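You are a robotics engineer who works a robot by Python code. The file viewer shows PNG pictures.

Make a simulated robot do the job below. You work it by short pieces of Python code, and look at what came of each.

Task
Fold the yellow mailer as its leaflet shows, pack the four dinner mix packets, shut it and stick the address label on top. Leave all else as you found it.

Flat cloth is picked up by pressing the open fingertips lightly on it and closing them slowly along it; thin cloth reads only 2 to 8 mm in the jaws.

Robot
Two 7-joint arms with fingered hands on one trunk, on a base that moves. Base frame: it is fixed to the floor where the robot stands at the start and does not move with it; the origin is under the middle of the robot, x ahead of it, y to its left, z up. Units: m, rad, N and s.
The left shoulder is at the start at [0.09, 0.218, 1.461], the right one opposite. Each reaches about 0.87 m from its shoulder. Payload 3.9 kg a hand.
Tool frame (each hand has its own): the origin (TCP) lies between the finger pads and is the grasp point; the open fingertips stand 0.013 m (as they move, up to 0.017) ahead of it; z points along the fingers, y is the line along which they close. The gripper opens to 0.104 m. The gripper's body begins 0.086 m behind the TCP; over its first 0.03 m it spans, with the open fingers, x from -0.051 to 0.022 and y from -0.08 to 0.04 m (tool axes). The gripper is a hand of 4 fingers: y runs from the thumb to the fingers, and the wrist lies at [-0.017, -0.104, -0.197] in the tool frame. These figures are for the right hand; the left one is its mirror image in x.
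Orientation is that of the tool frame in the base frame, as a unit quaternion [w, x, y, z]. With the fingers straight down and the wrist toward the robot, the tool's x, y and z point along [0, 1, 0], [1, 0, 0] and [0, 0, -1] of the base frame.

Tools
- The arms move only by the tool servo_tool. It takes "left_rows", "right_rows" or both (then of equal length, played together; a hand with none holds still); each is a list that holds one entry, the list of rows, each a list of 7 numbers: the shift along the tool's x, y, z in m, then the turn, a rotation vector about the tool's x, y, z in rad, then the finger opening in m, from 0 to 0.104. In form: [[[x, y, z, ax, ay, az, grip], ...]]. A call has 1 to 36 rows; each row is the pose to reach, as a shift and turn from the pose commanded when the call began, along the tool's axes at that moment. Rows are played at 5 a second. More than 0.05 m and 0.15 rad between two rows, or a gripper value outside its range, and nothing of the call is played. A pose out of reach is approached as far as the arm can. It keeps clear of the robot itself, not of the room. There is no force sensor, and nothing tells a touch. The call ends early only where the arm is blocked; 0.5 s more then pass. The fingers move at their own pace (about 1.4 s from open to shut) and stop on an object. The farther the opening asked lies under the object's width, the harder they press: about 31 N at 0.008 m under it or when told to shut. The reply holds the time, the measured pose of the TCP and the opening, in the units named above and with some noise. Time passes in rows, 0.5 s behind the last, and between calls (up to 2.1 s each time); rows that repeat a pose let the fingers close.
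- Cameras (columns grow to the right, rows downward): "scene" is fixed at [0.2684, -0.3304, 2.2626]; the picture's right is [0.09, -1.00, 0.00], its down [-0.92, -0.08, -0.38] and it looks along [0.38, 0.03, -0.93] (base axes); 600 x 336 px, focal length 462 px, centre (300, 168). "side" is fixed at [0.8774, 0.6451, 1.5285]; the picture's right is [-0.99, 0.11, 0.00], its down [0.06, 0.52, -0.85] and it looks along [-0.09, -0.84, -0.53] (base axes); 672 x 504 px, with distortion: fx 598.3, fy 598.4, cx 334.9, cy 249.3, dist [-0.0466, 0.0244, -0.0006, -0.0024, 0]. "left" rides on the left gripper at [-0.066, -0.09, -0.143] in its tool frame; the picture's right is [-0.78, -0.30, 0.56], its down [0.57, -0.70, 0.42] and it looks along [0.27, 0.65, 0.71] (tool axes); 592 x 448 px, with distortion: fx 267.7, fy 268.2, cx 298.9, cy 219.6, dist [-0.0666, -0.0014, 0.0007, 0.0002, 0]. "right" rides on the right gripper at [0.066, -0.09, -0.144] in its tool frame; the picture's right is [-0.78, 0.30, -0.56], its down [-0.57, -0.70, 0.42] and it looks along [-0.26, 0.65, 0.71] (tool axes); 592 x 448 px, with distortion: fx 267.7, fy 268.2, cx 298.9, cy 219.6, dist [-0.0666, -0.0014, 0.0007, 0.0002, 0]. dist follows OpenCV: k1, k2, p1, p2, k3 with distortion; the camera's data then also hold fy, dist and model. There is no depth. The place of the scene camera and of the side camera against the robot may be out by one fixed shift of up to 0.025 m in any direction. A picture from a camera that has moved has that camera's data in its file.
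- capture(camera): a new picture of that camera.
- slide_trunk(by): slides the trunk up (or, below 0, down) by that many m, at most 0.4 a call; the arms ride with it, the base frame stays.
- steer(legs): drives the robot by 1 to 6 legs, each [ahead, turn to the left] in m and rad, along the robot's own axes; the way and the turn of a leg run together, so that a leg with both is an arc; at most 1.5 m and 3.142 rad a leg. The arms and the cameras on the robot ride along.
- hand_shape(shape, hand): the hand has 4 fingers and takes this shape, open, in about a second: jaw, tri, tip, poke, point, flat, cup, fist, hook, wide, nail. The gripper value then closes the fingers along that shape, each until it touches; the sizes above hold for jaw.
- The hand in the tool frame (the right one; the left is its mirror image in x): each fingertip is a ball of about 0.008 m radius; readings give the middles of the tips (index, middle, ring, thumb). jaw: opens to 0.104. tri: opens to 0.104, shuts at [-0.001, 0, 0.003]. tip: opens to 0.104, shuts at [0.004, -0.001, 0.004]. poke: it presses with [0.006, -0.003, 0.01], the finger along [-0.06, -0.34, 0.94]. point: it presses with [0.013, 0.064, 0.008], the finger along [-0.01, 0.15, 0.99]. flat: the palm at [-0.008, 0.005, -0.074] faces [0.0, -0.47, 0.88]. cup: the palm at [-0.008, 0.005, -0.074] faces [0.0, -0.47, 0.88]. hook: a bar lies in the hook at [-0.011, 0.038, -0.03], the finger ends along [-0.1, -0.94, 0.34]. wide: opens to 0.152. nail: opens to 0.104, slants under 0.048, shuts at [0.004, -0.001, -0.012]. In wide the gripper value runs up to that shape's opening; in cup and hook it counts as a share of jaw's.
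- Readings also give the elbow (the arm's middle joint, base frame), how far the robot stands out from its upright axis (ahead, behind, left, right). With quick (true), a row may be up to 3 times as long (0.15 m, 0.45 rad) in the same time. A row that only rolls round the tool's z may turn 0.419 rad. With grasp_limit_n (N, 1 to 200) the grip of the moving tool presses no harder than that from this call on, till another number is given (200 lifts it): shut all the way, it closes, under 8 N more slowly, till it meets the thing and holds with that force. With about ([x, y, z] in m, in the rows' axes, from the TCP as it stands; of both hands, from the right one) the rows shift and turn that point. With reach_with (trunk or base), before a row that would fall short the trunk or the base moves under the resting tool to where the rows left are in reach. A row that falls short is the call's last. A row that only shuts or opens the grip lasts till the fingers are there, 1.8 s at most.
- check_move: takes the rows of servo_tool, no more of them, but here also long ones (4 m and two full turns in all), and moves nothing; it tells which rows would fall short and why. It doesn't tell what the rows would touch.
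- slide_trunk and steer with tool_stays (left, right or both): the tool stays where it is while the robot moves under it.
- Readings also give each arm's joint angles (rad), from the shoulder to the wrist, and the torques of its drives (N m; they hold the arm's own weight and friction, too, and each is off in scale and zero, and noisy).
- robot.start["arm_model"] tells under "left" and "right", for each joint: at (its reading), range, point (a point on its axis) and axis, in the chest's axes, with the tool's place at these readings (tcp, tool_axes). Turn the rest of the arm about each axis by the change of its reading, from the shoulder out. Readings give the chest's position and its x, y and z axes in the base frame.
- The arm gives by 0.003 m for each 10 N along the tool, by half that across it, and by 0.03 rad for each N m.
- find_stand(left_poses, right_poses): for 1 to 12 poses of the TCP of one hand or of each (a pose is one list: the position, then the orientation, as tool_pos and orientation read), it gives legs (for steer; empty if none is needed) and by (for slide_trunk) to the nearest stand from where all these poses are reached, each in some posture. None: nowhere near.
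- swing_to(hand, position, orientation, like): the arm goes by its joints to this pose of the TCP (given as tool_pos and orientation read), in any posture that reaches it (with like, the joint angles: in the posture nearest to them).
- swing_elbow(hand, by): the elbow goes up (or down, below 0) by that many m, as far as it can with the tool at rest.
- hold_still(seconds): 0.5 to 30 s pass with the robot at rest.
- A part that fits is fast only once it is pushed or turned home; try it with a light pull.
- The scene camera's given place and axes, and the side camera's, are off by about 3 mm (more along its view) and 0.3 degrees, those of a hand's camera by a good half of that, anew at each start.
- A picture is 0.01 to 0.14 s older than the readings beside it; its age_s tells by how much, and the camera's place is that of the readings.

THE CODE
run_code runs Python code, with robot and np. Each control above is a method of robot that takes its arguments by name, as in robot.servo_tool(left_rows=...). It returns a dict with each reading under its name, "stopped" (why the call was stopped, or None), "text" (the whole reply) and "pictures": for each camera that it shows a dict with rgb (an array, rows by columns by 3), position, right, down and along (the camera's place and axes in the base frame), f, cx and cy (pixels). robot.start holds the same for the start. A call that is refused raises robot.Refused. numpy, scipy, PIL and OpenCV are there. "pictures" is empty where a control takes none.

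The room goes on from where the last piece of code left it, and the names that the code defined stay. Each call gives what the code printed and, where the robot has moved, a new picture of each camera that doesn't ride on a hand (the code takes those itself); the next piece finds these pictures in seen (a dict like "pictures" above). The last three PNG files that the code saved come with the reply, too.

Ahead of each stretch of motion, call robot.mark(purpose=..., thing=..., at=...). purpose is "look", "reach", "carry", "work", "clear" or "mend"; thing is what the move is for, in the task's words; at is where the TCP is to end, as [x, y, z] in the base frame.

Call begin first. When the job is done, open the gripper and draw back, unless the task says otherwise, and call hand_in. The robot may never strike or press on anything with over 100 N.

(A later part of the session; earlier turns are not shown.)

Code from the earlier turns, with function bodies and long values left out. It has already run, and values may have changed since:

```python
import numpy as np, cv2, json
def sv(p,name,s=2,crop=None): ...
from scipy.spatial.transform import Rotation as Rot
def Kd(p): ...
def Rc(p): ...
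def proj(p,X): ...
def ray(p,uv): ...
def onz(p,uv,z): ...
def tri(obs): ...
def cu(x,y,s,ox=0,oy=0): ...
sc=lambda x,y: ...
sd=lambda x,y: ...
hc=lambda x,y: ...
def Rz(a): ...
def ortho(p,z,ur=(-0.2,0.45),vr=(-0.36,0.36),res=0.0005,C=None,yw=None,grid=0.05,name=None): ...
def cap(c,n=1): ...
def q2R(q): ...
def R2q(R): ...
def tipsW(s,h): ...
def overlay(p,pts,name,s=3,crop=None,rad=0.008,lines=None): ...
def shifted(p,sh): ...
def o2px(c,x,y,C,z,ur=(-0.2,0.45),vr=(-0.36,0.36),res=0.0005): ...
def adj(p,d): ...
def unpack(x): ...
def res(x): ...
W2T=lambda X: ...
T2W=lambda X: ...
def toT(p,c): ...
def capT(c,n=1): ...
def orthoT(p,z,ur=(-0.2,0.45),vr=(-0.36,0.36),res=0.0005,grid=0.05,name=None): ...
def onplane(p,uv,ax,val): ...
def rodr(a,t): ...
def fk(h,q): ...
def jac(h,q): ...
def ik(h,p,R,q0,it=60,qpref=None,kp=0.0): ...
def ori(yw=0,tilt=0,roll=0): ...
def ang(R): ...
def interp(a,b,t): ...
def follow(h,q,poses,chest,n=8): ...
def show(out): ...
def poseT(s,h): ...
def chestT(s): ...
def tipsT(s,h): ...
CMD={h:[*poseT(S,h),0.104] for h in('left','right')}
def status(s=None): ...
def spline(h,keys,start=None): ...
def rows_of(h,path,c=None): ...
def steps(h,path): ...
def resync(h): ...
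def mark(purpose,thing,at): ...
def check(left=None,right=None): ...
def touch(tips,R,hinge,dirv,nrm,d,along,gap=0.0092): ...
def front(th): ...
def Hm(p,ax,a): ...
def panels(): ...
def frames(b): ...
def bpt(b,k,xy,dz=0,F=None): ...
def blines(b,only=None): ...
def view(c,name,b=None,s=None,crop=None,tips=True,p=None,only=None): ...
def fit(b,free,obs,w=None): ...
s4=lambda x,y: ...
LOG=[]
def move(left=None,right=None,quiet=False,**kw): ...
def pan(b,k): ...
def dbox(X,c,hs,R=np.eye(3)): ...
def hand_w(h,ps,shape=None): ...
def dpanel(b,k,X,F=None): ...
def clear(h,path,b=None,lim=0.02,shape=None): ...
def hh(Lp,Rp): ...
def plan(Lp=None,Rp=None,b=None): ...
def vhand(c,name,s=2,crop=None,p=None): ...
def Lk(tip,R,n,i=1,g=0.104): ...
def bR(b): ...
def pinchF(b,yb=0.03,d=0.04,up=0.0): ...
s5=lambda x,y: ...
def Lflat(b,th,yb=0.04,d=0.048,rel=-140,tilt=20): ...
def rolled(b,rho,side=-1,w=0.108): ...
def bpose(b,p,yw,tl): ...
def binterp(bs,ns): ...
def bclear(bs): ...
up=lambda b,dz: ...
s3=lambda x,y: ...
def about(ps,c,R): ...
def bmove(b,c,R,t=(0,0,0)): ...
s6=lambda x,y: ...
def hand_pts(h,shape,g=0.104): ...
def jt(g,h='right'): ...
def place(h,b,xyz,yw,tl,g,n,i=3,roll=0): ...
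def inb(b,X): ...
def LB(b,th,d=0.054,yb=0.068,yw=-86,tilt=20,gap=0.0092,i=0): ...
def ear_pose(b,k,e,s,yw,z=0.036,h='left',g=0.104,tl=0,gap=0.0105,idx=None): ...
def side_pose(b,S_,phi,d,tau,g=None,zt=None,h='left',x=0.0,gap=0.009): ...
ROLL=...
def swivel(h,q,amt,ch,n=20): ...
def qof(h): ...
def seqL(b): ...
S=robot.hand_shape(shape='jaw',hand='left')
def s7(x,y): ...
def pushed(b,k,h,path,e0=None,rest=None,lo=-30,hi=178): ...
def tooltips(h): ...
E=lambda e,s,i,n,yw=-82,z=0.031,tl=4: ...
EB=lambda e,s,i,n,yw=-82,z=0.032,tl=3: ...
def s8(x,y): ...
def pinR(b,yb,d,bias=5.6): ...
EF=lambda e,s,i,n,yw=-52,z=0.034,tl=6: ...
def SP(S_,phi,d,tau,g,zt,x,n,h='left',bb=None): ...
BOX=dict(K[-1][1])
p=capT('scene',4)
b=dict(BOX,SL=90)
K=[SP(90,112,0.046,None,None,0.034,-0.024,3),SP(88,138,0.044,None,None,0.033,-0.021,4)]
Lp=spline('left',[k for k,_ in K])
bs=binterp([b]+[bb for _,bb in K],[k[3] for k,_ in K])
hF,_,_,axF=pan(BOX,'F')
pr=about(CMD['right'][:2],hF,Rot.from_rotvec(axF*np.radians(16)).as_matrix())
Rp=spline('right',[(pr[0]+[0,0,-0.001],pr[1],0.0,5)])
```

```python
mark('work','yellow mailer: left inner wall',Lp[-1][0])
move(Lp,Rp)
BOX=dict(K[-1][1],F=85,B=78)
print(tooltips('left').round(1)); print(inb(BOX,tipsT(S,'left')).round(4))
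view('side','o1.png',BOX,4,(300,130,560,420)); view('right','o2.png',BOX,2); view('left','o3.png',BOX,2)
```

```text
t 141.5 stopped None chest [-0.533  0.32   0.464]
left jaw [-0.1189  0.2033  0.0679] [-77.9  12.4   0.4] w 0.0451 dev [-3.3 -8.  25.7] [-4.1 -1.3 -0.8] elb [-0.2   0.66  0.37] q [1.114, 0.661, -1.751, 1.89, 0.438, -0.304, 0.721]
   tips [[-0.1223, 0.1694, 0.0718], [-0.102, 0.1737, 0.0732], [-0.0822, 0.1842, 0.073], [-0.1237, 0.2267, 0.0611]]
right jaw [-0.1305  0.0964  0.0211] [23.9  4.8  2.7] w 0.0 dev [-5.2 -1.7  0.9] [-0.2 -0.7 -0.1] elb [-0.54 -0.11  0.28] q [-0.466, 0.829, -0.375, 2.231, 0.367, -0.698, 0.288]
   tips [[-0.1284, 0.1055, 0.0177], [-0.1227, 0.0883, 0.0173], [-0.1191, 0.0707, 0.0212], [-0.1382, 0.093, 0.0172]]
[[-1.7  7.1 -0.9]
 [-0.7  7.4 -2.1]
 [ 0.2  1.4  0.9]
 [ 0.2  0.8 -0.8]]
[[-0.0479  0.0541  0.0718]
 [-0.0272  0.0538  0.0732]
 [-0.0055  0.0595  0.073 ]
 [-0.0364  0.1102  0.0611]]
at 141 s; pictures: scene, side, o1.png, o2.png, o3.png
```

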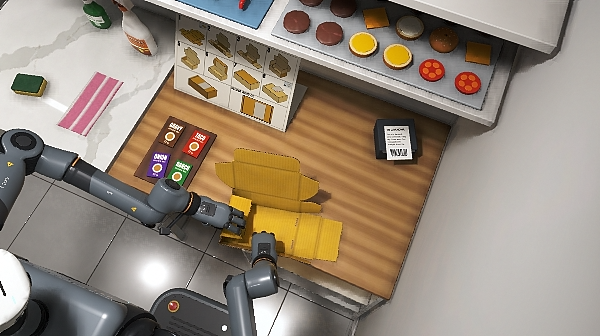

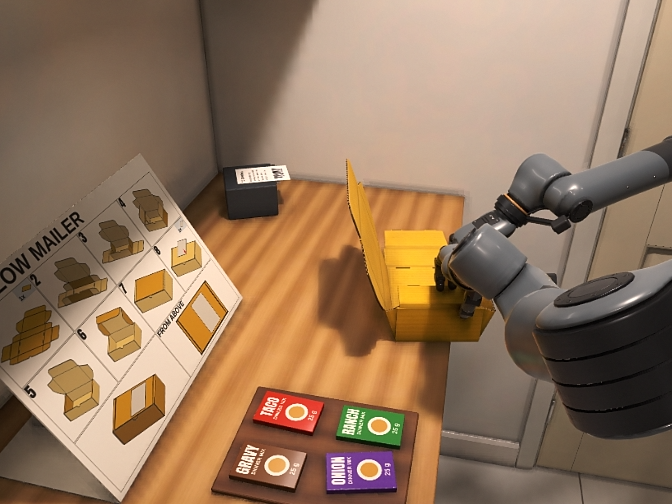

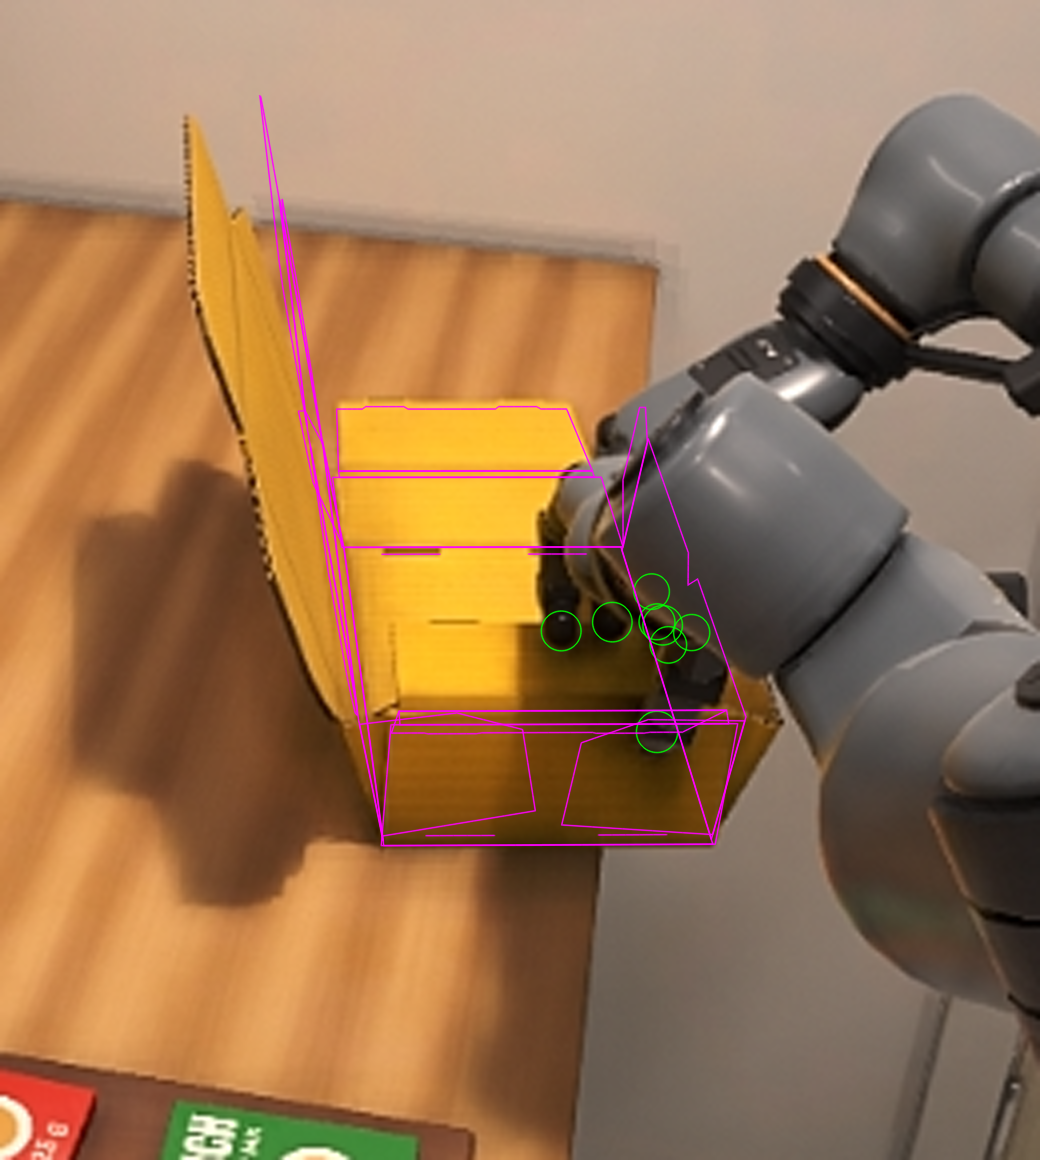

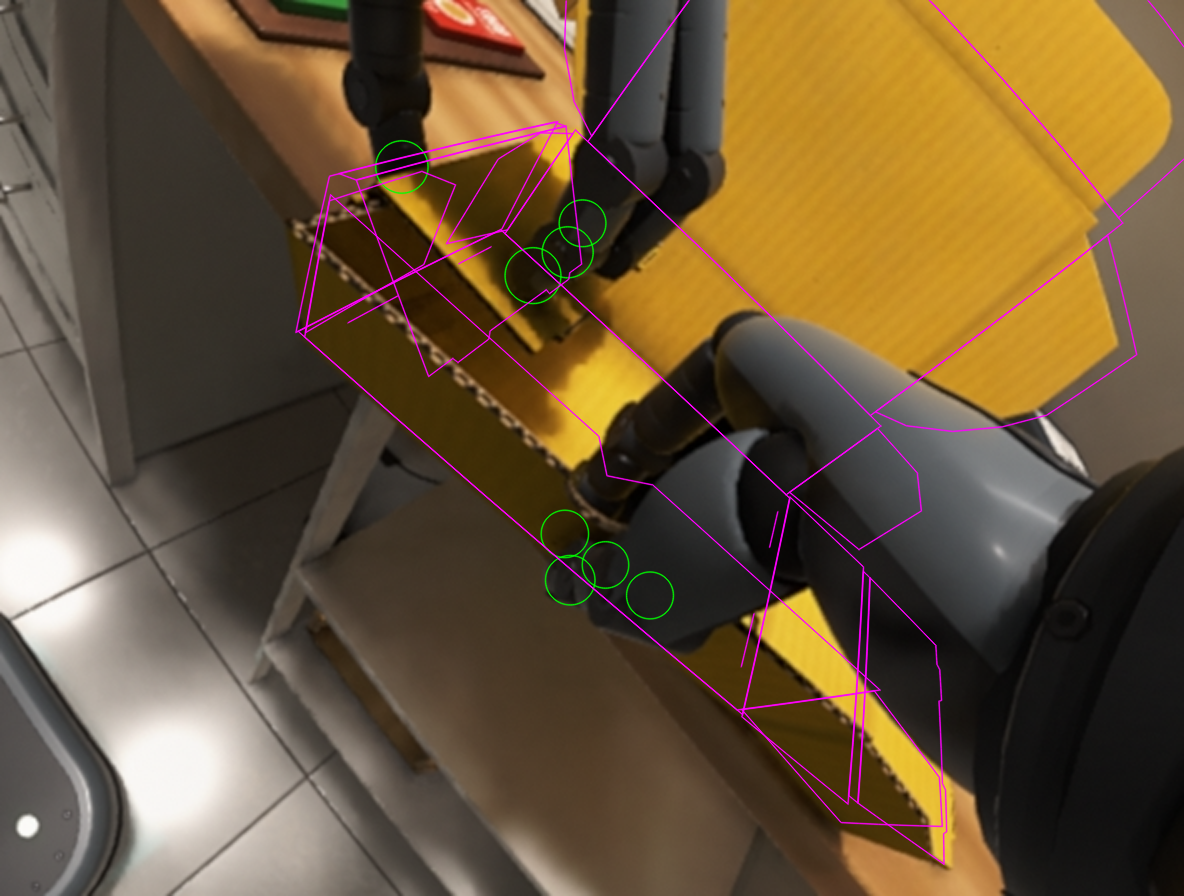

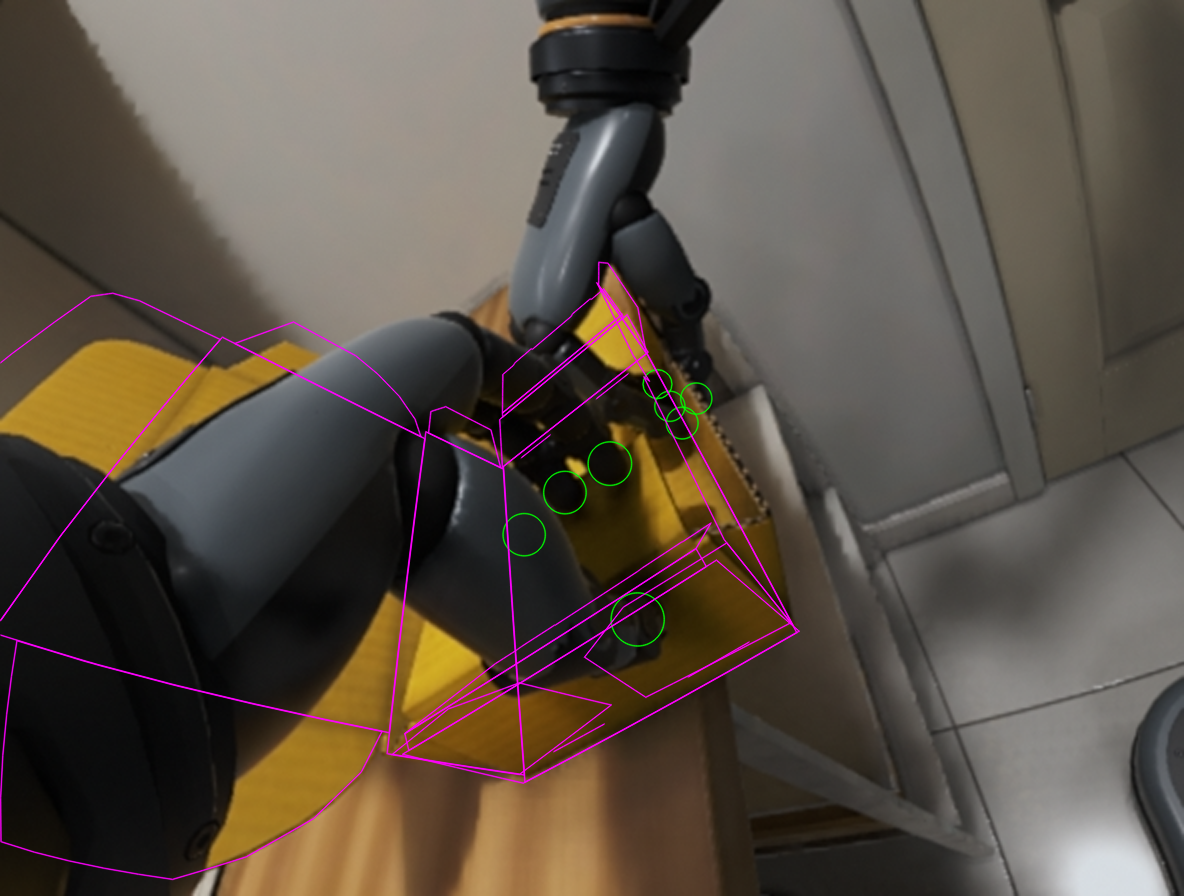

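```python
BOX.update(F=70.5,B=70.8,SL=95,rL=46,IL=44,eFL=105,eBL=105)
ch=chestT(S)
def rest(b): return dict(b,SL=32,rL=16,IL=16,eFL=82,eBL=81)
def seqR(b):
    EB=lambda e,s,i,yw=78,z=0.032,tl=0:ear_pose(b,'eBR',e,s,yw,z,h='right',idx=i,tl=tl)
    EF=lambda e,s,i,yw,z=0.032,tl=3:ear_pose(b,'eFR',e,s,yw,z,h='right',idx=i,tl=tl)
    P=[EB(-28,0.05,0),EB(60,0.051,0,80,tl=3),EB(108,0.049,2,82,tl=4),EB(157,0.049,2,82,tl=4),EF(-30,0.052,0,20),EF(90,0.047,0,35),EF(157,0.045,0,50)]
    P+=[place('right',b,(0,-0.14,0.045),0,0,0.104,1,None,70)[:3],place('right',b,(0,-0.075,0.045),0,0,0.104,1,None,70)[:3]]
    P+=[side_pose(b,*r,h='right',x=-0.03)[0] for r in (ROLL[0],ROLL[2],ROLL[4],ROLL[6],ROLL[9])]
    return P
def seqL2(b):
    P=[place('left',b,(-0.11,0.055,0.013),-20,-3,0.09,1)[:3]]
    P+=[side_pose(b,*r,x=-0.01)[0] for r in [(32,32,0.052,25,0.104,None),(90,30,0.052,38,0.1,None),ROLL[6],ROLL[7],ROLL[9]]]
    return P
for (x,y,yw) in [(-0.063,0.25,-15),(-0.05,0.23,-25)]:
    b=rest(dict(BOX,x=x,y=y,yaw=yw)); print('=====',x,y,yw)
    show(follow('right',qof('right'),[pinR(b,-0.015,0.02,11)]+seqR(b),ch,6)); print()
    show(follow('left',qof('left'),seqL2(b),ch,6))
```

```text
===== -0.063 0.25 -15
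  q [-0.81 -0.22 -0.6   1.91 -1.19 -0.45  0.84] err 0.000 elb [-0.63  0.19  0.25] wr [-0.3   0.25  0.17] ymin -0.07 marg 0.18 j2
  q [ 0.23  1.15 -0.54  1.72  1.6  -0.88 -0.85] err 0.000 elb [-0.37 -0.15  0.34] wr [-0.04 -0.08  0.23] ymin -0.15 marg 0.79 j4
  q [-0.    1.26 -0.48  1.97  1.61 -0.73 -0.85] err 0.000 elb [-0.42 -0.17  0.36] wr [-0.11 -0.06  0.22] ymin -0.17 marg 0.55 j4
  q [-0.06  1.25 -0.56  2.14  1.38 -0.65 -0.67] err 0.000 elb [-0.43 -0.17  0.36] wr [-0.15 -0.01  0.22] ymin -0.17 marg 0.37 j4
  q [ 0.06  1.14 -0.62  2.08  1.3  -0.71 -0.59] err 0.000 elb [-0.41 -0.15  0.33] wr [-0.12  0.02  0.22] ymin -0.17 marg 0.44 j4
  q [-1.05  0.41 -0.49  2.43 -0.39 -0.67  0.47] err 0.000 elb [-0.71  0.03  0.32] wr [-0.38  0.1   0.22] ymin -0.16 marg 0.08 j4
  q [-0.61  0.71 -0.4   2.35  0.11 -0.8   0.35] err 0.000 elb [-0.59 -0.07  0.27] wr [-0.27  0.06  0.22] ymin -0.07 marg 0.17 j4
  q [-0.47  0.84 -0.5   2.35  0.28 -0.78  0.2 ] err 0.000 elb [-0.55 -0.1   0.28] wr [-0.25  0.07  0.22] ymin -0.10 marg 0.17 j4
  q [-0.49  0.71 -0.11  1.94  2.04 -0.4  -0.19] err 0.000 elb [-0.56 -0.08  0.26] wr [-0.25 -0.04  0.1 ] ymin -0.14 marg 0.57 j4
  q [-0.36  0.81 -0.37  1.99  1.93 -0.13 -0.03] err 0.000 elb [-0.52 -0.1   0.26] wr [-0.23  0.02  0.1 ] ymin -0.10 marg 0.52 j4
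  q [ 0.12  0.46  0.35  0.58  1.97 -1.98 -2.2 ] err 0.033 elb [-0.38 -0.04  0.22] wr [-0.22 -0.19 -0.06] ymin -0.19 marg 0.03 j6
  q [-0.14  0.79 -0.14  1.19  2.68 -1.62 -2.06] err 0.017 elb [-0.46 -0.1   0.26] wr [-0.2  -0.16  0.03] ymin -0.19 marg 0.18 j5
  q [-0.2   0.82 -0.19  1.55  2.65 -1.29 -1.98] err 0.000 elb [-0.47 -0.11  0.26] wr [-0.18 -0.09  0.07] ymin -0.15 marg 0.22 j5
  q [-0.09  1.13 -0.44  1.97  2.3  -0.7  -1.59] err 0.000 elb [-0.44 -0.16  0.33] wr [-0.16 -0.02  0.16] ymin -0.16 marg 0.54 j4
  q [ 0.41  1.31 -1.08  2.21  1.15 -0.66 -0.34] err 0.000 elb [-0.35 -0.16  0.39] wr [-0.14  0.07  0.24] ymin -0.17 marg 0.30 j4

  q [ 0.77  0.71 -1.57  1.96  0.21 -0.95  1.17] err 0.000 elb [-0.27  0.69  0.3 ] wr [-0.18  0.37  0.21] ymin 0.32 marg 0.55 j4
  q [ 1.37  0.78 -2.45  1.09  0.44  1.27  0.57] err 0.000 elb [-0.2   0.68  0.44] wr [0.04 0.67 0.19] ymin 0.40 marg 0.12 j3
  q [ 1.36  0.74 -2.31  1.28  0.54  1.2   0.54] err 0.000 elb [-0.2   0.67  0.44] wr [0.02 0.58 0.18] ymin 0.53 marg 0.26 j3
  q [ 1.35  0.66 -2.29  1.32  0.55  1.03  0.52] err 0.000 elb [-0.19  0.65  0.43] wr [0.01 0.53 0.16] ymin 0.48 marg 0.28 j3
  q [ 1.58  0.61 -2.41  1.51  0.47  0.64  0.68] err 0.000 elb [-0.17  0.62  0.49] wr [-0.01  0.47  0.22] ymin 0.43 marg 0.16 j3
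  q [ 1.73  0.49 -2.53  1.56  0.43  0.47  0.83] err 0.000 elb [-0.17  0.58  0.52] wr [-0.02  0.44  0.24] ymin 0.41 marg 0.04 j3
===== -0.05 0.23 -25
  q [-0.75 -0.26 -0.58  1.84 -1.37 -0.58  1.1 ] err 0.000 elb [-0.61  0.2   0.24] wr [-0.29  0.27  0.17] ymin -0.06 marg 0.14 j2
  q [-0.02  1.09 -0.3   1.84  1.42 -0.88 -0.69] err 0.000 elb [-0.42 -0.15  0.32] wr [-0.09 -0.1   0.23] ymin -0.15 marg 0.68 j4
  q [-0.27  1.13 -0.24  2.06  1.37 -0.76 -0.66] err 0.000 elb [-0.48 -0.16  0.34] wr [-0.15 -0.07  0.22] ymin -0.16 marg 0.45 j4
  q [-0.31  1.07 -0.35  2.2   1.12 -0.73 -0.5 ] err 0.000 elb [-0.49 -0.15  0.32] wr [-0.18 -0.01  0.22] ymin -0.16 marg 0.31 j4
  q [-0.15  0.99 -0.42  2.13  1.07 -0.79 -0.44] err 0.000 elb [-0.46 -0.14  0.29] wr [-0.15  0.01  0.22] ymin -0.15 marg 0.39 j4
  q [-1.08  0.31 -0.58  2.38 -0.68 -0.71  0.73] err 0.000 elb [-0.71  0.06  0.32] wr [-0.39  0.13  0.22] ymin -0.13 marg 0.08 j1
  q [-0.66  0.59 -0.44  2.35 -0.11 -0.85  0.51] err 0.000 elb [-0.61 -0.04  0.26] wr [-0.29  0.08  0.22] ymin -0.04 marg 0.17 j4
  q [-0.53  0.73 -0.52  2.34  0.07 -0.83  0.37] err 0.000 elb [-0.57 -0.08  0.26] wr [-0.27  0.09  0.22] ymin -0.08 marg 0.17 j4
  q [-0.5   0.98 -0.48  2.04  1.23  0.25  0.74] err 0.000 elb [-0.54 -0.13  0.31] wr [-0.28 -0.03  0.1 ] ymin -0.13 marg 0.47 j4
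  q [-0.52  0.5  -0.3   2.04  1.14 -0.14  0.5 ] err 0.000 elb [-0.58 -0.03  0.23] wr [-0.26  0.03  0.1 ] ymin -0.12 marg 0.48 j4
  q [ 0.13  0.65 -1.33  0.42  0.38  1.85  0.33] err 0.014 elb [-0.4  -0.05  0.22] wr [-0.28 -0.18 -0.08] ymin -0.18 marg 0.15 j6
  q [-0.05  1.15 -1.1   1.36  0.32  1.46  0.3 ] err 0.000 elb [-0.44 -0.15  0.32] wr [-0.26 -0.15  0.03] ymin -0.18 marg 0.55 j6
  q [-0.03  1.21 -1.04  1.66  0.34  1.13  0.29] err 0.000 elb [-0.44 -0.16  0.34] wr [-0.22 -0.08  0.07] ymin -0.16 marg 0.86 j4
  q [ 0.08  1.36 -1.06  1.98  0.27  0.44  0.43] err 0.000 elb [-0.41 -0.18  0.38] wr [-0.19 -0.02  0.16] ymin -0.18 marg 0.53 j4
  q [ 1.28  1.36 -2.22  2.14  0.2  -0.14  0.91] err 0.000 elb [-0.28 -0.14  0.49] wr [-0.15  0.07  0.24] ymin -0.18 marg 0.35 j3

  q [ 0.91  0.69 -1.64  1.88  0.36 -0.78  1.04] err 0.000 elb [-0.24  0.68  0.33] wr [-0.14  0.37  0.21] ymin 0.31 marg 0.63 j4
  q [ 1.19  0.41 -2.53  0.37  0.52  1.64  0.7 ] err 0.009 elb [-0.2   0.61  0.36] wr [0.12 0.62 0.2 ] ymin 0.39 marg 0.04 j3
  q [ 1.29  0.45 -2.36  0.78  0.53  1.5   0.67] err 0.005 elb [-0.18  0.6   0.39] wr [0.09 0.54 0.18] ymin 0.49 marg 0.21 j3
  q [ 1.32  0.41 -2.34  0.9   0.51  1.31  0.65] err 0.000 elb [-0.18  0.59  0.39] wr [0.07 0.49 0.16] ymin 0.44 marg 0.22 j3
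  q [ 1.55  0.43 -2.43  1.19  0.38  0.89  0.76] err 0.000 elb [-0.16  0.58  0.46] wr [0.04 0.44 0.22] ymin 0.40 marg 0.13 j3
  q [ 1.68  0.36 -2.53  1.28  0.31  0.69  0.89] err 0.000 elb [-0.16  0.55  0.49] wr [0.03 0.41 0.24] ymin 0.38 marg 0.03 j3
at 141 s; pictures: none, as the robot has not moved
```

```python
for (x,y,yw) in [(-0.035,0.22,-10),(-0.03,0.21,-3),(-0.045,0.24,-10)]:
    b=rest(dict(BOX,x=x,y=y,yaw=yw)); print('=====',x,y,yw)
    show(follow('right',qof('right'),[pinR(b,-0.015,0.02,11)]+seqR(b)[:9],ch,6)); print()
    show(follow('left',qof('left'),seqL2(b),ch,6))
print(S['text'])
```

```text
===== -0.035 0.22 -10
  q [-0.65 -0.06 -0.53  1.98 -0.8  -0.52  0.61] err 0.000 elb [-0.61  0.14  0.22] wr [-0.27  0.2   0.17] ymin -0.07 marg 0.35 j2
  q [ 0.49  1.1  -0.7   1.42  1.8  -0.97 -1.11] err 0.000 elb [-0.31 -0.13  0.35] wr [ 0.01 -0.1   0.23] ymin -0.15 marg 1.04 j6
  q [ 0.27  1.26 -0.64  1.72  1.87 -0.83 -1.11] err 0.000 elb [-0.37 -0.16  0.37] wr [-0.06 -0.1   0.22] ymin -0.16 marg 0.80 j4
  q [ 0.19  1.32 -0.7   1.95  1.75 -0.69 -0.97] err 0.000 elb [-0.39 -0.17  0.38] wr [-0.1  -0.05  0.22] ymin -0.17 marg 0.56 j4
  q [ 0.3   1.22 -0.76  1.9   1.65 -0.72 -0.87] err 0.000 elb [-0.36 -0.16  0.36] wr [-0.07 -0.01  0.22] ymin -0.17 marg 0.62 j4
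  q [-0.89  0.76 -0.35  2.4  -0.13 -0.65  0.62] err 0.000 elb [-0.65 -0.08  0.33] wr [-0.34  0.04  0.22] ymin -0.18 marg 0.11 j4
  q [-0.44  1.07 -0.42  2.25  0.33 -0.63  0.48] err 0.000 elb [-0.52 -0.15  0.32] wr [-0.23  0.01  0.22] ymin -0.15 marg 0.26 j4
  q [-0.27  1.19 -0.58  2.26  0.51 -0.56  0.3 ] err 0.000 elb [-0.48 -0.16  0.34] wr [-0.21  0.03  0.22] ymin -0.16 marg 0.25 j4
  q [ 0.37  1.36 -1.42  1.79  1.17  0.66  1.2 ] err 0.000 elb [-0.37 -0.17  0.39] wr [-0.2  -0.09  0.1 ] ymin -0.18 marg 0.72 j4
  q [ 0.36  1.27 -1.33  1.87  1.37  0.52  0.96] err 0.000 elb [-0.37 -0.16  0.37] wr [-0.18 -0.02  0.1 ] ymin -0.17 marg 0.64 j4

  q [ 0.79  0.56 -1.53  1.83  0.24 -1.02  1.22] err 0.000 elb [-0.26  0.65  0.29] wr [-0.16  0.33  0.21] ymin 0.31 marg 0.68 j4
  q [ 1.38  0.8  -2.39  1.19  0.47  1.13  0.6 ] err 0.000 elb [-0.2   0.69  0.45] wr [0.04 0.64 0.19] ymin 0.37 marg 0.18 j3
  q [ 1.34  0.73 -2.24  1.31  0.58  1.08  0.56] err 0.000 elb [-0.19  0.67  0.43] wr [0.02 0.56 0.18] ymin 0.50 marg 0.33 j3
  q [ 1.33  0.62 -2.22  1.3   0.6   0.94  0.55] err 0.000 elb [-0.19  0.64  0.42] wr [0.01 0.5  0.16] ymin 0.45 marg 0.35 j3
  q [ 1.56  0.56 -2.36  1.46  0.52  0.57  0.73] err 0.000 elb [-0.17  0.61  0.48] wr [0.   0.45 0.22] ymin 0.41 marg 0.20 j3
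  q [ 1.72  0.42 -2.51  1.49  0.5   0.44  0.91] err 0.000 elb [-0.16  0.56  0.51] wr [-0.01  0.41  0.24] ymin 0.38 marg 0.06 j3
===== -0.03 0.21 -3
  q [-0.58  0.12 -0.51  2.04 -0.51 -0.54  0.47] err 0.000 elb [-0.6   0.09  0.21] wr [-0.26  0.16  0.17] ymin -0.08 marg 0.47 j4
  q [ 0.68  1.   -0.81  1.16  1.89 -1.09 -1.31] err 0.000 elb [-0.27 -0.11  0.36] wr [ 0.06 -0.11  0.23] ymin -0.16 marg 0.92 j6
  q [ 0.46  1.2  -0.76  1.51  1.97 -0.97 -1.3 ] err 0.000 elb [-0.33 -0.15  0.37] wr [-0.01 -0.11  0.22] ymin -0.15 marg 0.89 j5
  q [ 0.35  1.29 -0.79  1.79  1.92 -0.81 -1.2 ] err 0.000 elb [-0.36 -0.16  0.38] wr [-0.06 -0.06  0.22] ymin -0.16 marg 0.72 j4
  q [ 0.44  1.2  -0.84  1.75  1.84 -0.82 -1.1 ] err 0.000 elb [-0.33 -0.15  0.37] wr [-0.04 -0.03  0.22] ymin -0.16 marg 0.76 j4
  q [-0.82  1.04 -0.27  2.34  0.07 -0.52  0.65] err 0.000 elb [-0.6  -0.13  0.36] wr [-0.31 -0.01  0.22] ymin -0.19 marg 0.17 j4
  q [-0.27  1.32 -0.56  2.17  0.51 -0.44  0.48] err 0.000 elb [-0.47 -0.18  0.38] wr [-0.2  -0.02  0.22] ymin -0.18 marg 0.34 j4
  q [-0.01  1.42 -0.8   2.2   0.73 -0.37  0.22] err 0.000 elb [-0.43 -0.18  0.4 ] wr [-0.18 -0.    0.22] ymin -0.18 marg 0.31 j4
  q [-0.04  1.05 -0.41  1.5   2.71 -0.64 -0.57] err 0.000 elb [-0.43 -0.14  0.31] wr [-0.15 -0.11  0.1 ] ymin -0.18 marg 0.15 j5
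  q [ 0.    1.02 -0.51  1.62  2.68 -0.47 -0.54] err 0.000 elb [-0.42 -0.14  0.3 ] wr [-0.15 -0.05  0.1 ] ymin -0.15 marg 0.18 j5

  q [ 0.75  0.47 -1.49  1.78  0.19 -1.13  1.3 ] err 0.000 elb [-0.26  0.63  0.27] wr [-0.17  0.3   0.21] ymin 0.29 marg 0.73 j4
  q [ 1.29  0.99 -2.19  1.42  0.34  0.9   0.64] err 0.000 elb [-0.23  0.73  0.45] wr [-0.01  0.64  0.19] ymin 0.35 marg 0.38 j3
  q [ 1.2   0.86 -2.02  1.47  0.48  0.86  0.57] err 0.000 elb [-0.22  0.71  0.42] wr [-0.02  0.55  0.18] ymin 0.50 marg 0.55 j3
  q [ 1.2   0.73 -2.01  1.43  0.5   0.72  0.57] err 0.000 elb [-0.21  0.68  0.4 ] wr [-0.02  0.49  0.16] ymin 0.44 marg 0.56 j3
  q [ 1.48  0.64 -2.22  1.54  0.42  0.4   0.83] err 0.000 elb [-0.18  0.64  0.46] wr [-0.02  0.44  0.22] ymin 0.40 marg 0.35 j3
  q [ 1.69  0.47 -2.42  1.55  0.42  0.31  1.03] err 0.000 elb [-0.16  0.58  0.51] wr [-0.02  0.4   0.24] ymin 0.37 marg 0.14 j3
===== -0.045 0.24 -10
  q [-0.69 -0.1  -0.57  1.96 -0.89 -0.5   0.65] err 0.000 elb [-0.62  0.15  0.22] wr [-0.28  0.22  0.17] ymin -0.07 marg 0.30 j2
  q [ 0.45  1.11 -0.68  1.51  1.74 -0.94 -1.03] err 0.000 elb [-0.32 -0.14  0.35] wr [ 0.   -0.08  0.23] ymin -0.15 marg 1.00 j4
  q [ 0.22  1.26 -0.62  1.79  1.79 -0.81 -1.03] err 0.000 elb [-0.38 -0.16  0.37] wr [-0.07 -0.08  0.22] ymin -0.16 marg 0.72 j4
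  q [ 0.15  1.29 -0.68  2.01  1.64 -0.68 -0.88] err 0.000 elb [-0.39 -0.17  0.37] wr [-0.11 -0.03  0.22] ymin -0.17 marg 0.50 j4
  q [ 0.26  1.19 -0.74  1.95  1.54 -0.72 -0.78] err 0.000 elb [-0.37 -0.15  0.35] wr [-0.08  0.01  0.22] ymin -0.17 marg 0.56 j4
  q [-0.91  0.68 -0.4   2.42 -0.2  -0.68  0.58] err 0.000 elb [-0.66 -0.05  0.32] wr [-0.35  0.06  0.22] ymin -0.17 marg 0.10 j4
  q [-0.47  0.97 -0.43  2.28  0.27 -0.69  0.44] err 0.000 elb [-0.54 -0.13  0.31] wr [-0.24  0.03  0.22] ymin -0.13 marg 0.23 j4
  q [-0.3   1.09 -0.57  2.29  0.45 -0.64  0.27] err 0.000 elb [-0.49 -0.15  0.32] wr [-0.22  0.05  0.22] ymin -0.15 marg 0.22 j4
  q [-0.34  0.81 -0.16  1.8   2.21 -0.49 -0.27] err 0.000 elb [-0.51 -0.11  0.27] wr [-0.21 -0.07  0.1 ] ymin -0.18 marg 0.65 j5
  q [-0.24  0.84 -0.35  1.87  2.13 -0.28 -0.18] err 0.000 elb [-0.48 -0.11  0.26] wr [-0.19 -0.    0.1 ] ymin -0.11 marg 0.65 j4

  q [ 0.76  0.63 -1.53  1.9   0.21 -1.02  1.22] err 0.000 elb [-0.27  0.67  0.29] wr [-0.17  0.35  0.21] ymin 0.31 marg 0.62 j4
  q [ 1.36  0.86 -2.37  1.21  0.42  1.14  0.59] err 0.000 elb [-0.21  0.7   0.45] wr [0.03 0.66 0.19] ymin 0.39 marg 0.20 j3
  q [ 1.32  0.79 -2.22  1.35  0.53  1.09  0.55] err 0.000 elb [-0.2   0.69  0.43] wr [0.01 0.58 0.18] ymin 0.52 marg 0.35 j3
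  q [ 1.31  0.69 -2.2   1.36  0.55  0.93  0.54] err 0.000 elb [-0.19  0.66  0.42] wr [0.   0.52 0.16] ymin 0.47 marg 0.37 j3
  q [ 1.54  0.63 -2.34  1.51  0.46  0.56  0.73] err 0.000 elb [-0.17  0.63  0.48] wr [-0.01  0.47  0.22] ymin 0.43 marg 0.22 j3
  q [ 1.71  0.5  -2.49  1.55  0.43  0.42  0.9 ] err 0.000 elb [-0.17  0.58  0.51] wr [-0.02  0.43  0.24] ymin 0.40 marg 0.07 j3
clock: 141.5
left_tool_pos: [0.5955, -0.084, 0.9689]
left_orientation: [0.108, 0.992, -0.059, -0.003]
left_width: 0.0451
left_shape: jaw
left_fingertips: [[-0.0104, 0.0326, 0.0031], [0.0103, 0.0329, 0.0019], [0.0319, 0.0269, 0.0009], [0.0002, -0.0247, 0.0015]]
left_joint angles: [1.114, 0.661, -1.751, 1.89, 0.438, -0.304, 0.721]
left_joint torques: [-0.77, 5.99, -8.05, -9.0, 1.94, -4.62, -0.84]
left_elbow: [0.6635, 0.374, 1.2757]
right_tool_pos: [0.5498, -0.1814, 0.9221]
right_orientation: [0.011, 0.675, 0.737, 0.047]
right_width: 0.0
right_shape: jaw
right_fingertips: [[0.0073, 0.0053, 0.0042], [-0.0107, 0.0035, 0.0036], [-0.0281, 0.0, -0.0014], [-0.0001, -0.0087, 0.0032]]
right_joint angles: [-0.466, 0.829, -0.375, 2.231, 0.367, -0.698, 0.288]
right_joint torques: [2.21, 6.03, 4.62, 8.13, -0.28, 1.16, 0.04]
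right_elbow: [0.093, -0.2391, 1.1786]
left joints allow a turn about the tool's z of: [1.92, -2.094]
right joints allow a turn about the tool's z of: [1.222, -4.712]
trunk travel left (down, up): [-0.817, 0.123]
robot x, y, heading: [0.2453, 0.1556, -0.294]
stands out: [0.458, 0.242, 0.402, 0.502]
chest position: [0.2414, 0.1606, 1.3645]
chest axes: [[0.9573, -0.2892, 0.004], [0.2892, 0.9573, -0.0009], [-0.0035, 0.002, 1.0]]
at 141 s; pictures: none, as the robot has not moved
```

```python
b=dict(BOX)
K=[SP(91,92,0.047,None,None,0.034,-0.026,4),SP(89,52,0.05,40,0.08,None,-0.028,4),SP(66,40,0.052,34,0.1,None,-0.028,3),SP(38,34,0.054,26,0.104,None,-0.026,3)]
B3=rest(dict(b,x=-0.04,y=0.225,yaw=-10))
Lh=place('left',B3,(-0.01,0.13,0.17),-45,8,0.104,8,1)
Lp=spline('left',[k for k,_ in K]+[place('left',b,(-0.02,0.225,0.15),-78,18,0.104,3,1),Lh])
r0=LOG[-2][1]['right']; print(ang(r0[1]))
b1=rest(b); bs2=binterp([b1,B3],[11])
def carry(ps,b0,b1):
    M=frames(b1)['base']@np.linalg.inv(frames(b0)['base']); return M[:3,:3]@ps[0]+M[:3,3],M[:3,:3]@ps[1],ps[2]
Rp=spline('right',[(r0[0],r0[1],0.0,4),(None,None,None,12)])+[carry(r0,b1,bb) for bb in bs2]
BS=binterp([b]+[bb for _,bb in K],[k[3] for k,_ in K])+[b1]*2+bs2
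Lp+=[Lp[-1]]*(len(Rp)-len(Lp)); print(len(Lp),len(Rp),len(BS))
plan(Lp,Rp,BS); bclear(bs2); clear('left',Lp[15:],BS[15:],lim=0.04)
```

```text
[24.6 20.   0. ]
27 27 27
left n 27 steps [0.032 0.145]
  err 0.000 ymin 0.31 marg 0.07
  q [ 1.17  1.33 -1.67  2.31  0.63 -0.4   0.76] err 0.000 elb [-0.3   0.79  0.48] wr [-0.13  0.51  0.35] ymin 0.48 marg 0.20 j4
right n 27 steps [0.017 0.096]
  err 0.000 ymin -0.10 marg 0.09
  q [-0.78 -0.31 -0.5   1.99 -0.65 -0.41  0.21] err 0.000 elb [-0.61  0.21  0.24] wr [-0.28  0.2   0.17] ymin 0.13 marg 0.09 j2
every row is in reach
left 
  left near: eFL 13mm(ttip@2), SL 1mm(ttip@3), rL 19mm(td@3), IL -9mm(itip@2)
  right near: table 9mm(mtip@0), base 5mm(mtip@0), F -6mm(ttip@0)
  hand-hand (np.float64(0.034), 'ipip', 'ip', 0)
  box near {'table': (0.001, 10), 'board': (0.019, 10)}
  left near: IL 31mm(itip@0)
at 141 s; pictures: scene, side
```

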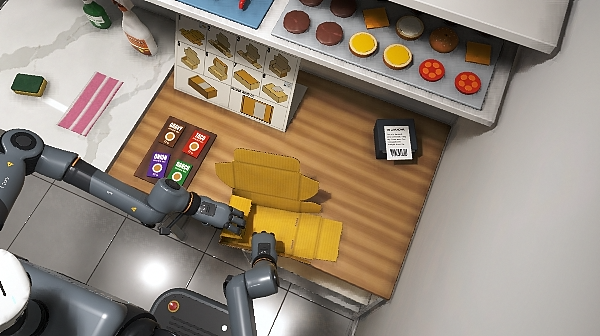

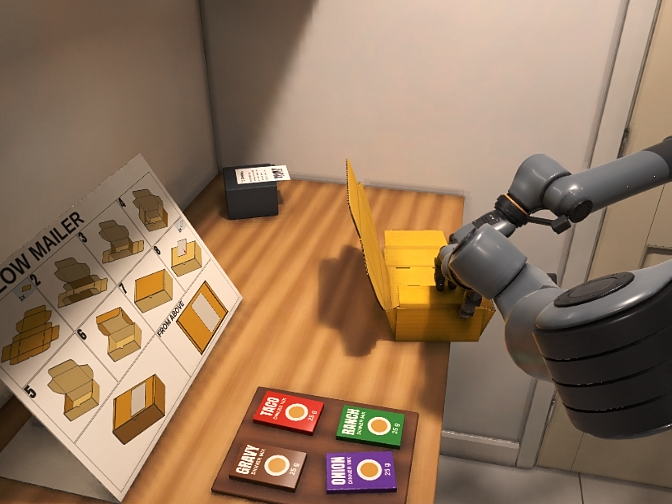

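```python
mark('mend','yellow mailer: jammed left inner wall',Lp[15][0])
move(Lp[:16],Rp[:16])
Lrem,Rrem=Lp[16:],Rp[16:]
BOX=dict(b1)
view('side','o1.png',BOX,4,(300,130,560,420)); view('right','o2.png',BOX,2); view('left','o3.png',BOX,2)
```

```text
t 145.3 stopped None chest [-0.528  0.317  0.463]
left jaw [-0.1649  0.3827  0.1144] [-68.9  20.4  -0.1] w 0.1031 dev [ 0.6 -0.9 -1.2] [-0.1 -0.   0. ] elb [-0.37  0.81  0.41] q [0.635, 1.382, -1.494, 2.327, 0.096, -0.073, 0.74]
   tips [[-0.1561, 0.3272, 0.1322], [-0.1337, 0.3328, 0.1318], [-0.1125, 0.3424, 0.1351], [-0.1848, 0.4348, 0.0928]]
right jaw [-0.1306  0.096   0.0221] [24.4 19.7  0. ] w 0.0 dev [-0.1 -0.9  1.8] [-0.1  0.3 -0.2] elb [-0.6  -0.08  0.28] q [-0.644, 0.707, -0.337, 2.19, 0.211, -0.325, 0.188]
   tips [[-0.1278, 0.1053, 0.0199], [-0.1221, 0.0882, 0.0199], [-0.1174, 0.0696, 0.0224], [-0.1371, 0.0923, 0.0162]]
at 145 s; pictures: scene, side, o1.png, o2.png, o3.png
```

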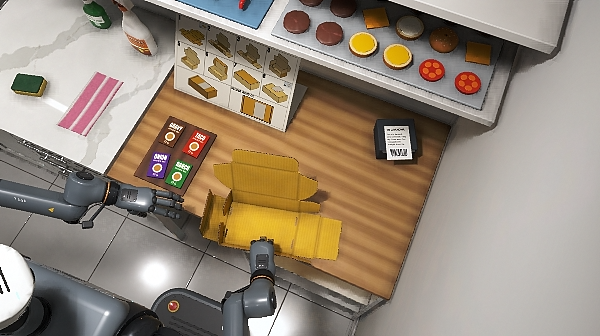

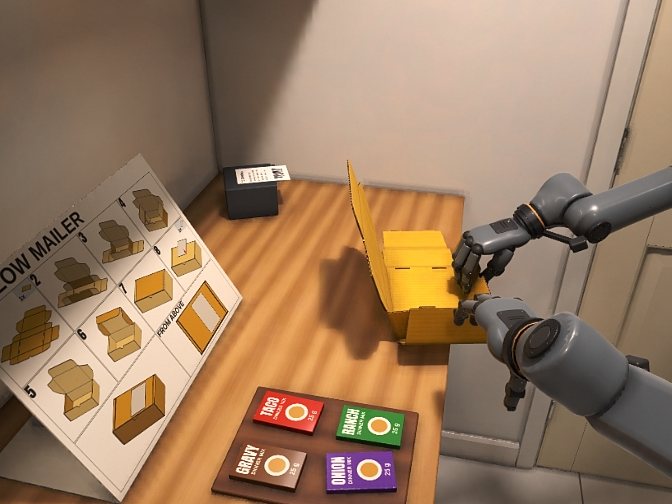

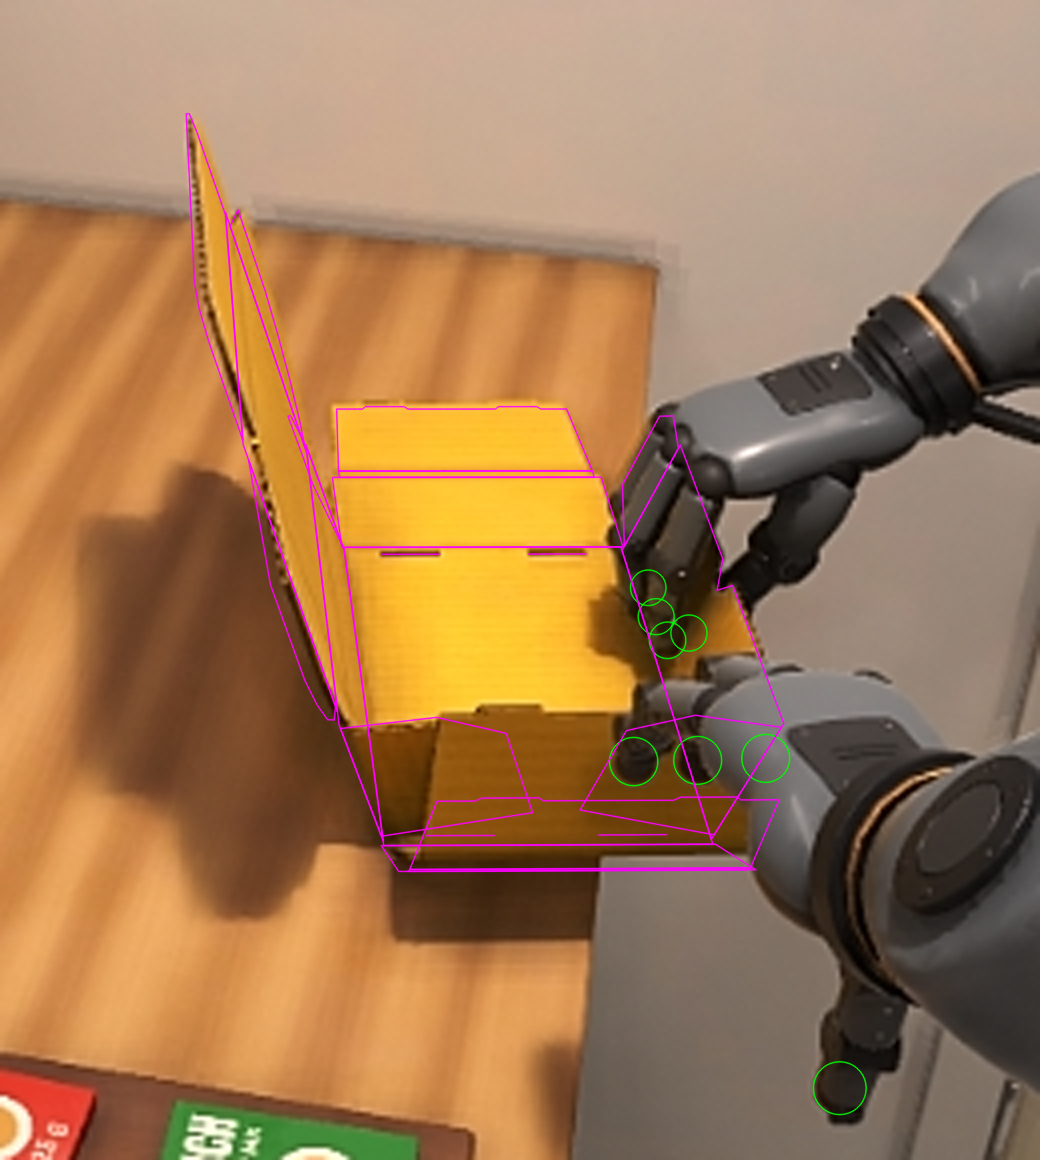

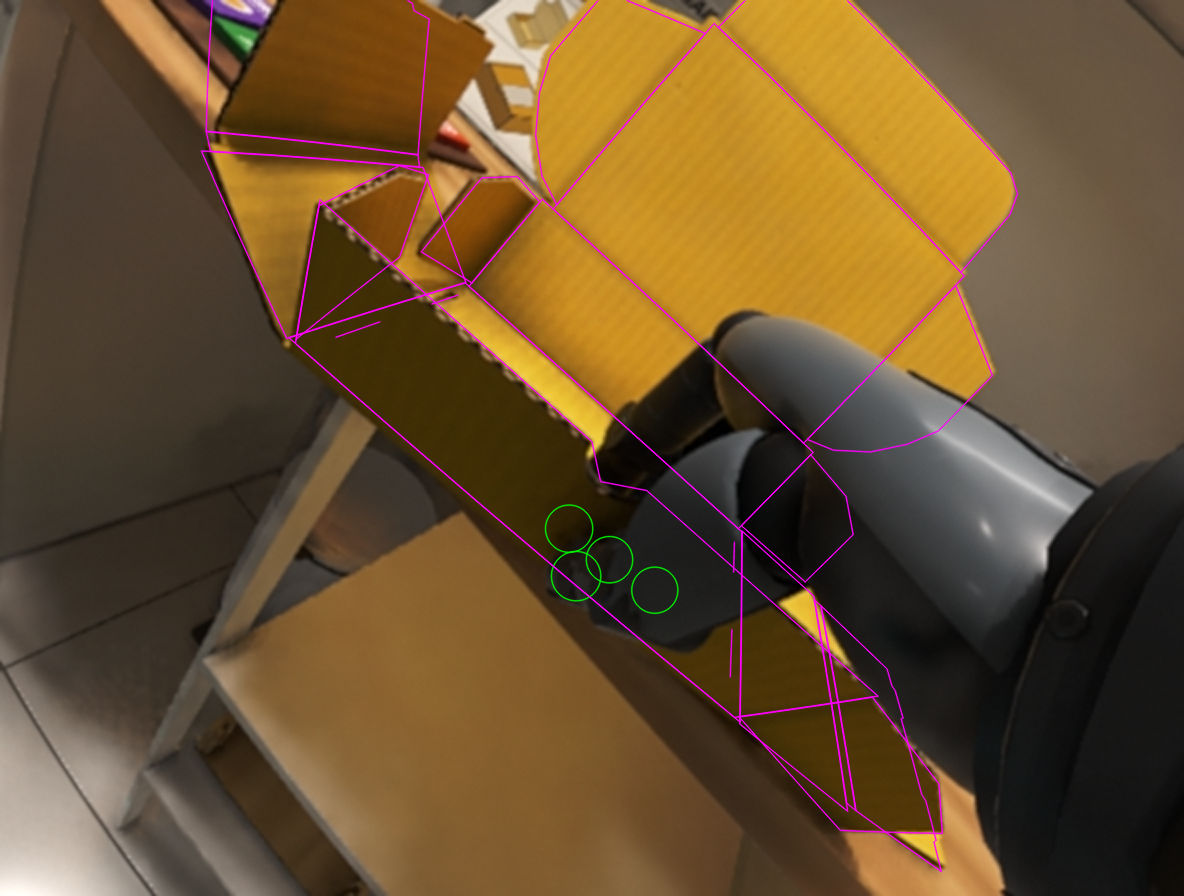

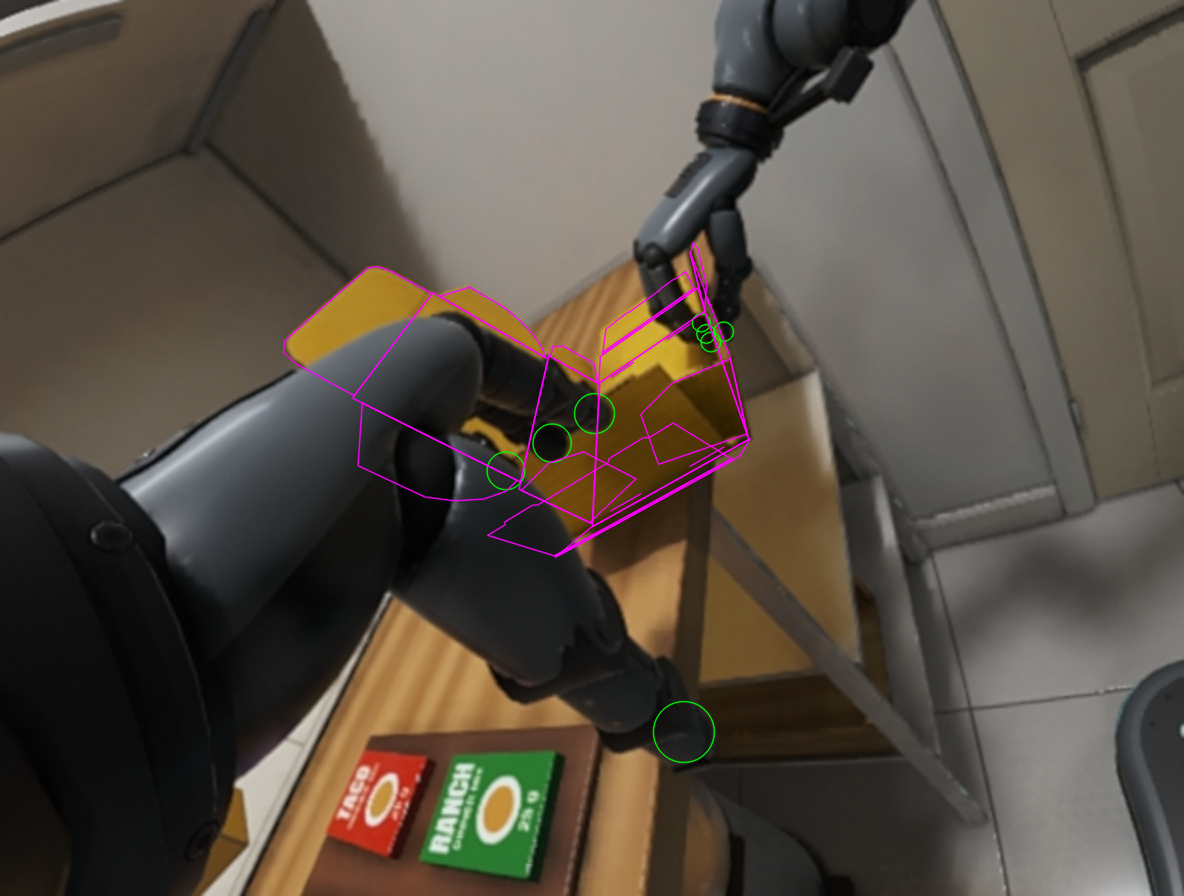

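```python
fit(BOX,['SL','rL','IL'],[('right','IL',(0.0605,0.2385),hc(493,43)),('right','SL',(-0.0675,0.171),hc(211,146)),('right','IL',(-0.064,0.177),hc(219,129)),('side','IL',(0.0605,0.2385),s8(442,713)),('side','SL',(0.0675,0.171),s8(402,850)),('left','IL',(-0.0605,0.2385),hc(660,366))])
b1=dict(BOX); B3=dict(b1,x=-0.04,y=0.225,yaw=-10); bs2=binterp([b1,B3],[11])
r=clear('left',Lrem,bs2,lim=0.04); assert min([v[0] for v in r.values()]+[1])>0.012
mark('carry','yellow mailer',Rrem[-1][0])
move(Lrem,Rrem)
BOX=dict(B3)
view('side','o1.png',BOX,2); view('right','o2.png',BOX,2); view('scene','o3.png',BOX,4,(130,110,380,320))
```

```text
{'SL': 36.3, 'rL': 29.2, 'IL': 27.2} res [0.6 0.6 1.8 3.4 2.1 2.8]
  left near: 
t 148.8 stopped None chest [-0.529  0.317  0.463]
left jaw [-0.0695  0.3961  0.1646] [-54.9   8.   -0.1] w 0.1031 dev [ 1.2 -1.5 -1. ] [-0.   0.1  0.1] elb [-0.3   0.79  0.47] q [1.124, 1.337, -1.609, 2.325, 0.653, -0.428, 0.719]
   tips [[-0.0459, 0.3422, 0.1702], [-0.0257, 0.3532, 0.1692], [-0.007, 0.3671, 0.1727], [-0.1033, 0.4446, 0.1555]]
right jaw [-0.1151  0.2232  0.0206] [ 1.5 19.6 -0.1] w 0.0 dev [-1.4  0.1  0.3] [-0.1  0.4 -0.1] elb [-0.58  0.04  0.21] q [-0.515, 0.272, -0.667, 1.993, -0.885, -0.689, 1.023]
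   tips [[-0.1089, 0.2306, 0.0184], [-0.1103, 0.2126, 0.0184], [-0.1136, 0.1938, 0.0224], [-0.1225, 0.2223, 0.0148]]
at 149 s; pictures: scene, side, o1.png, o2.png, o3.png
```

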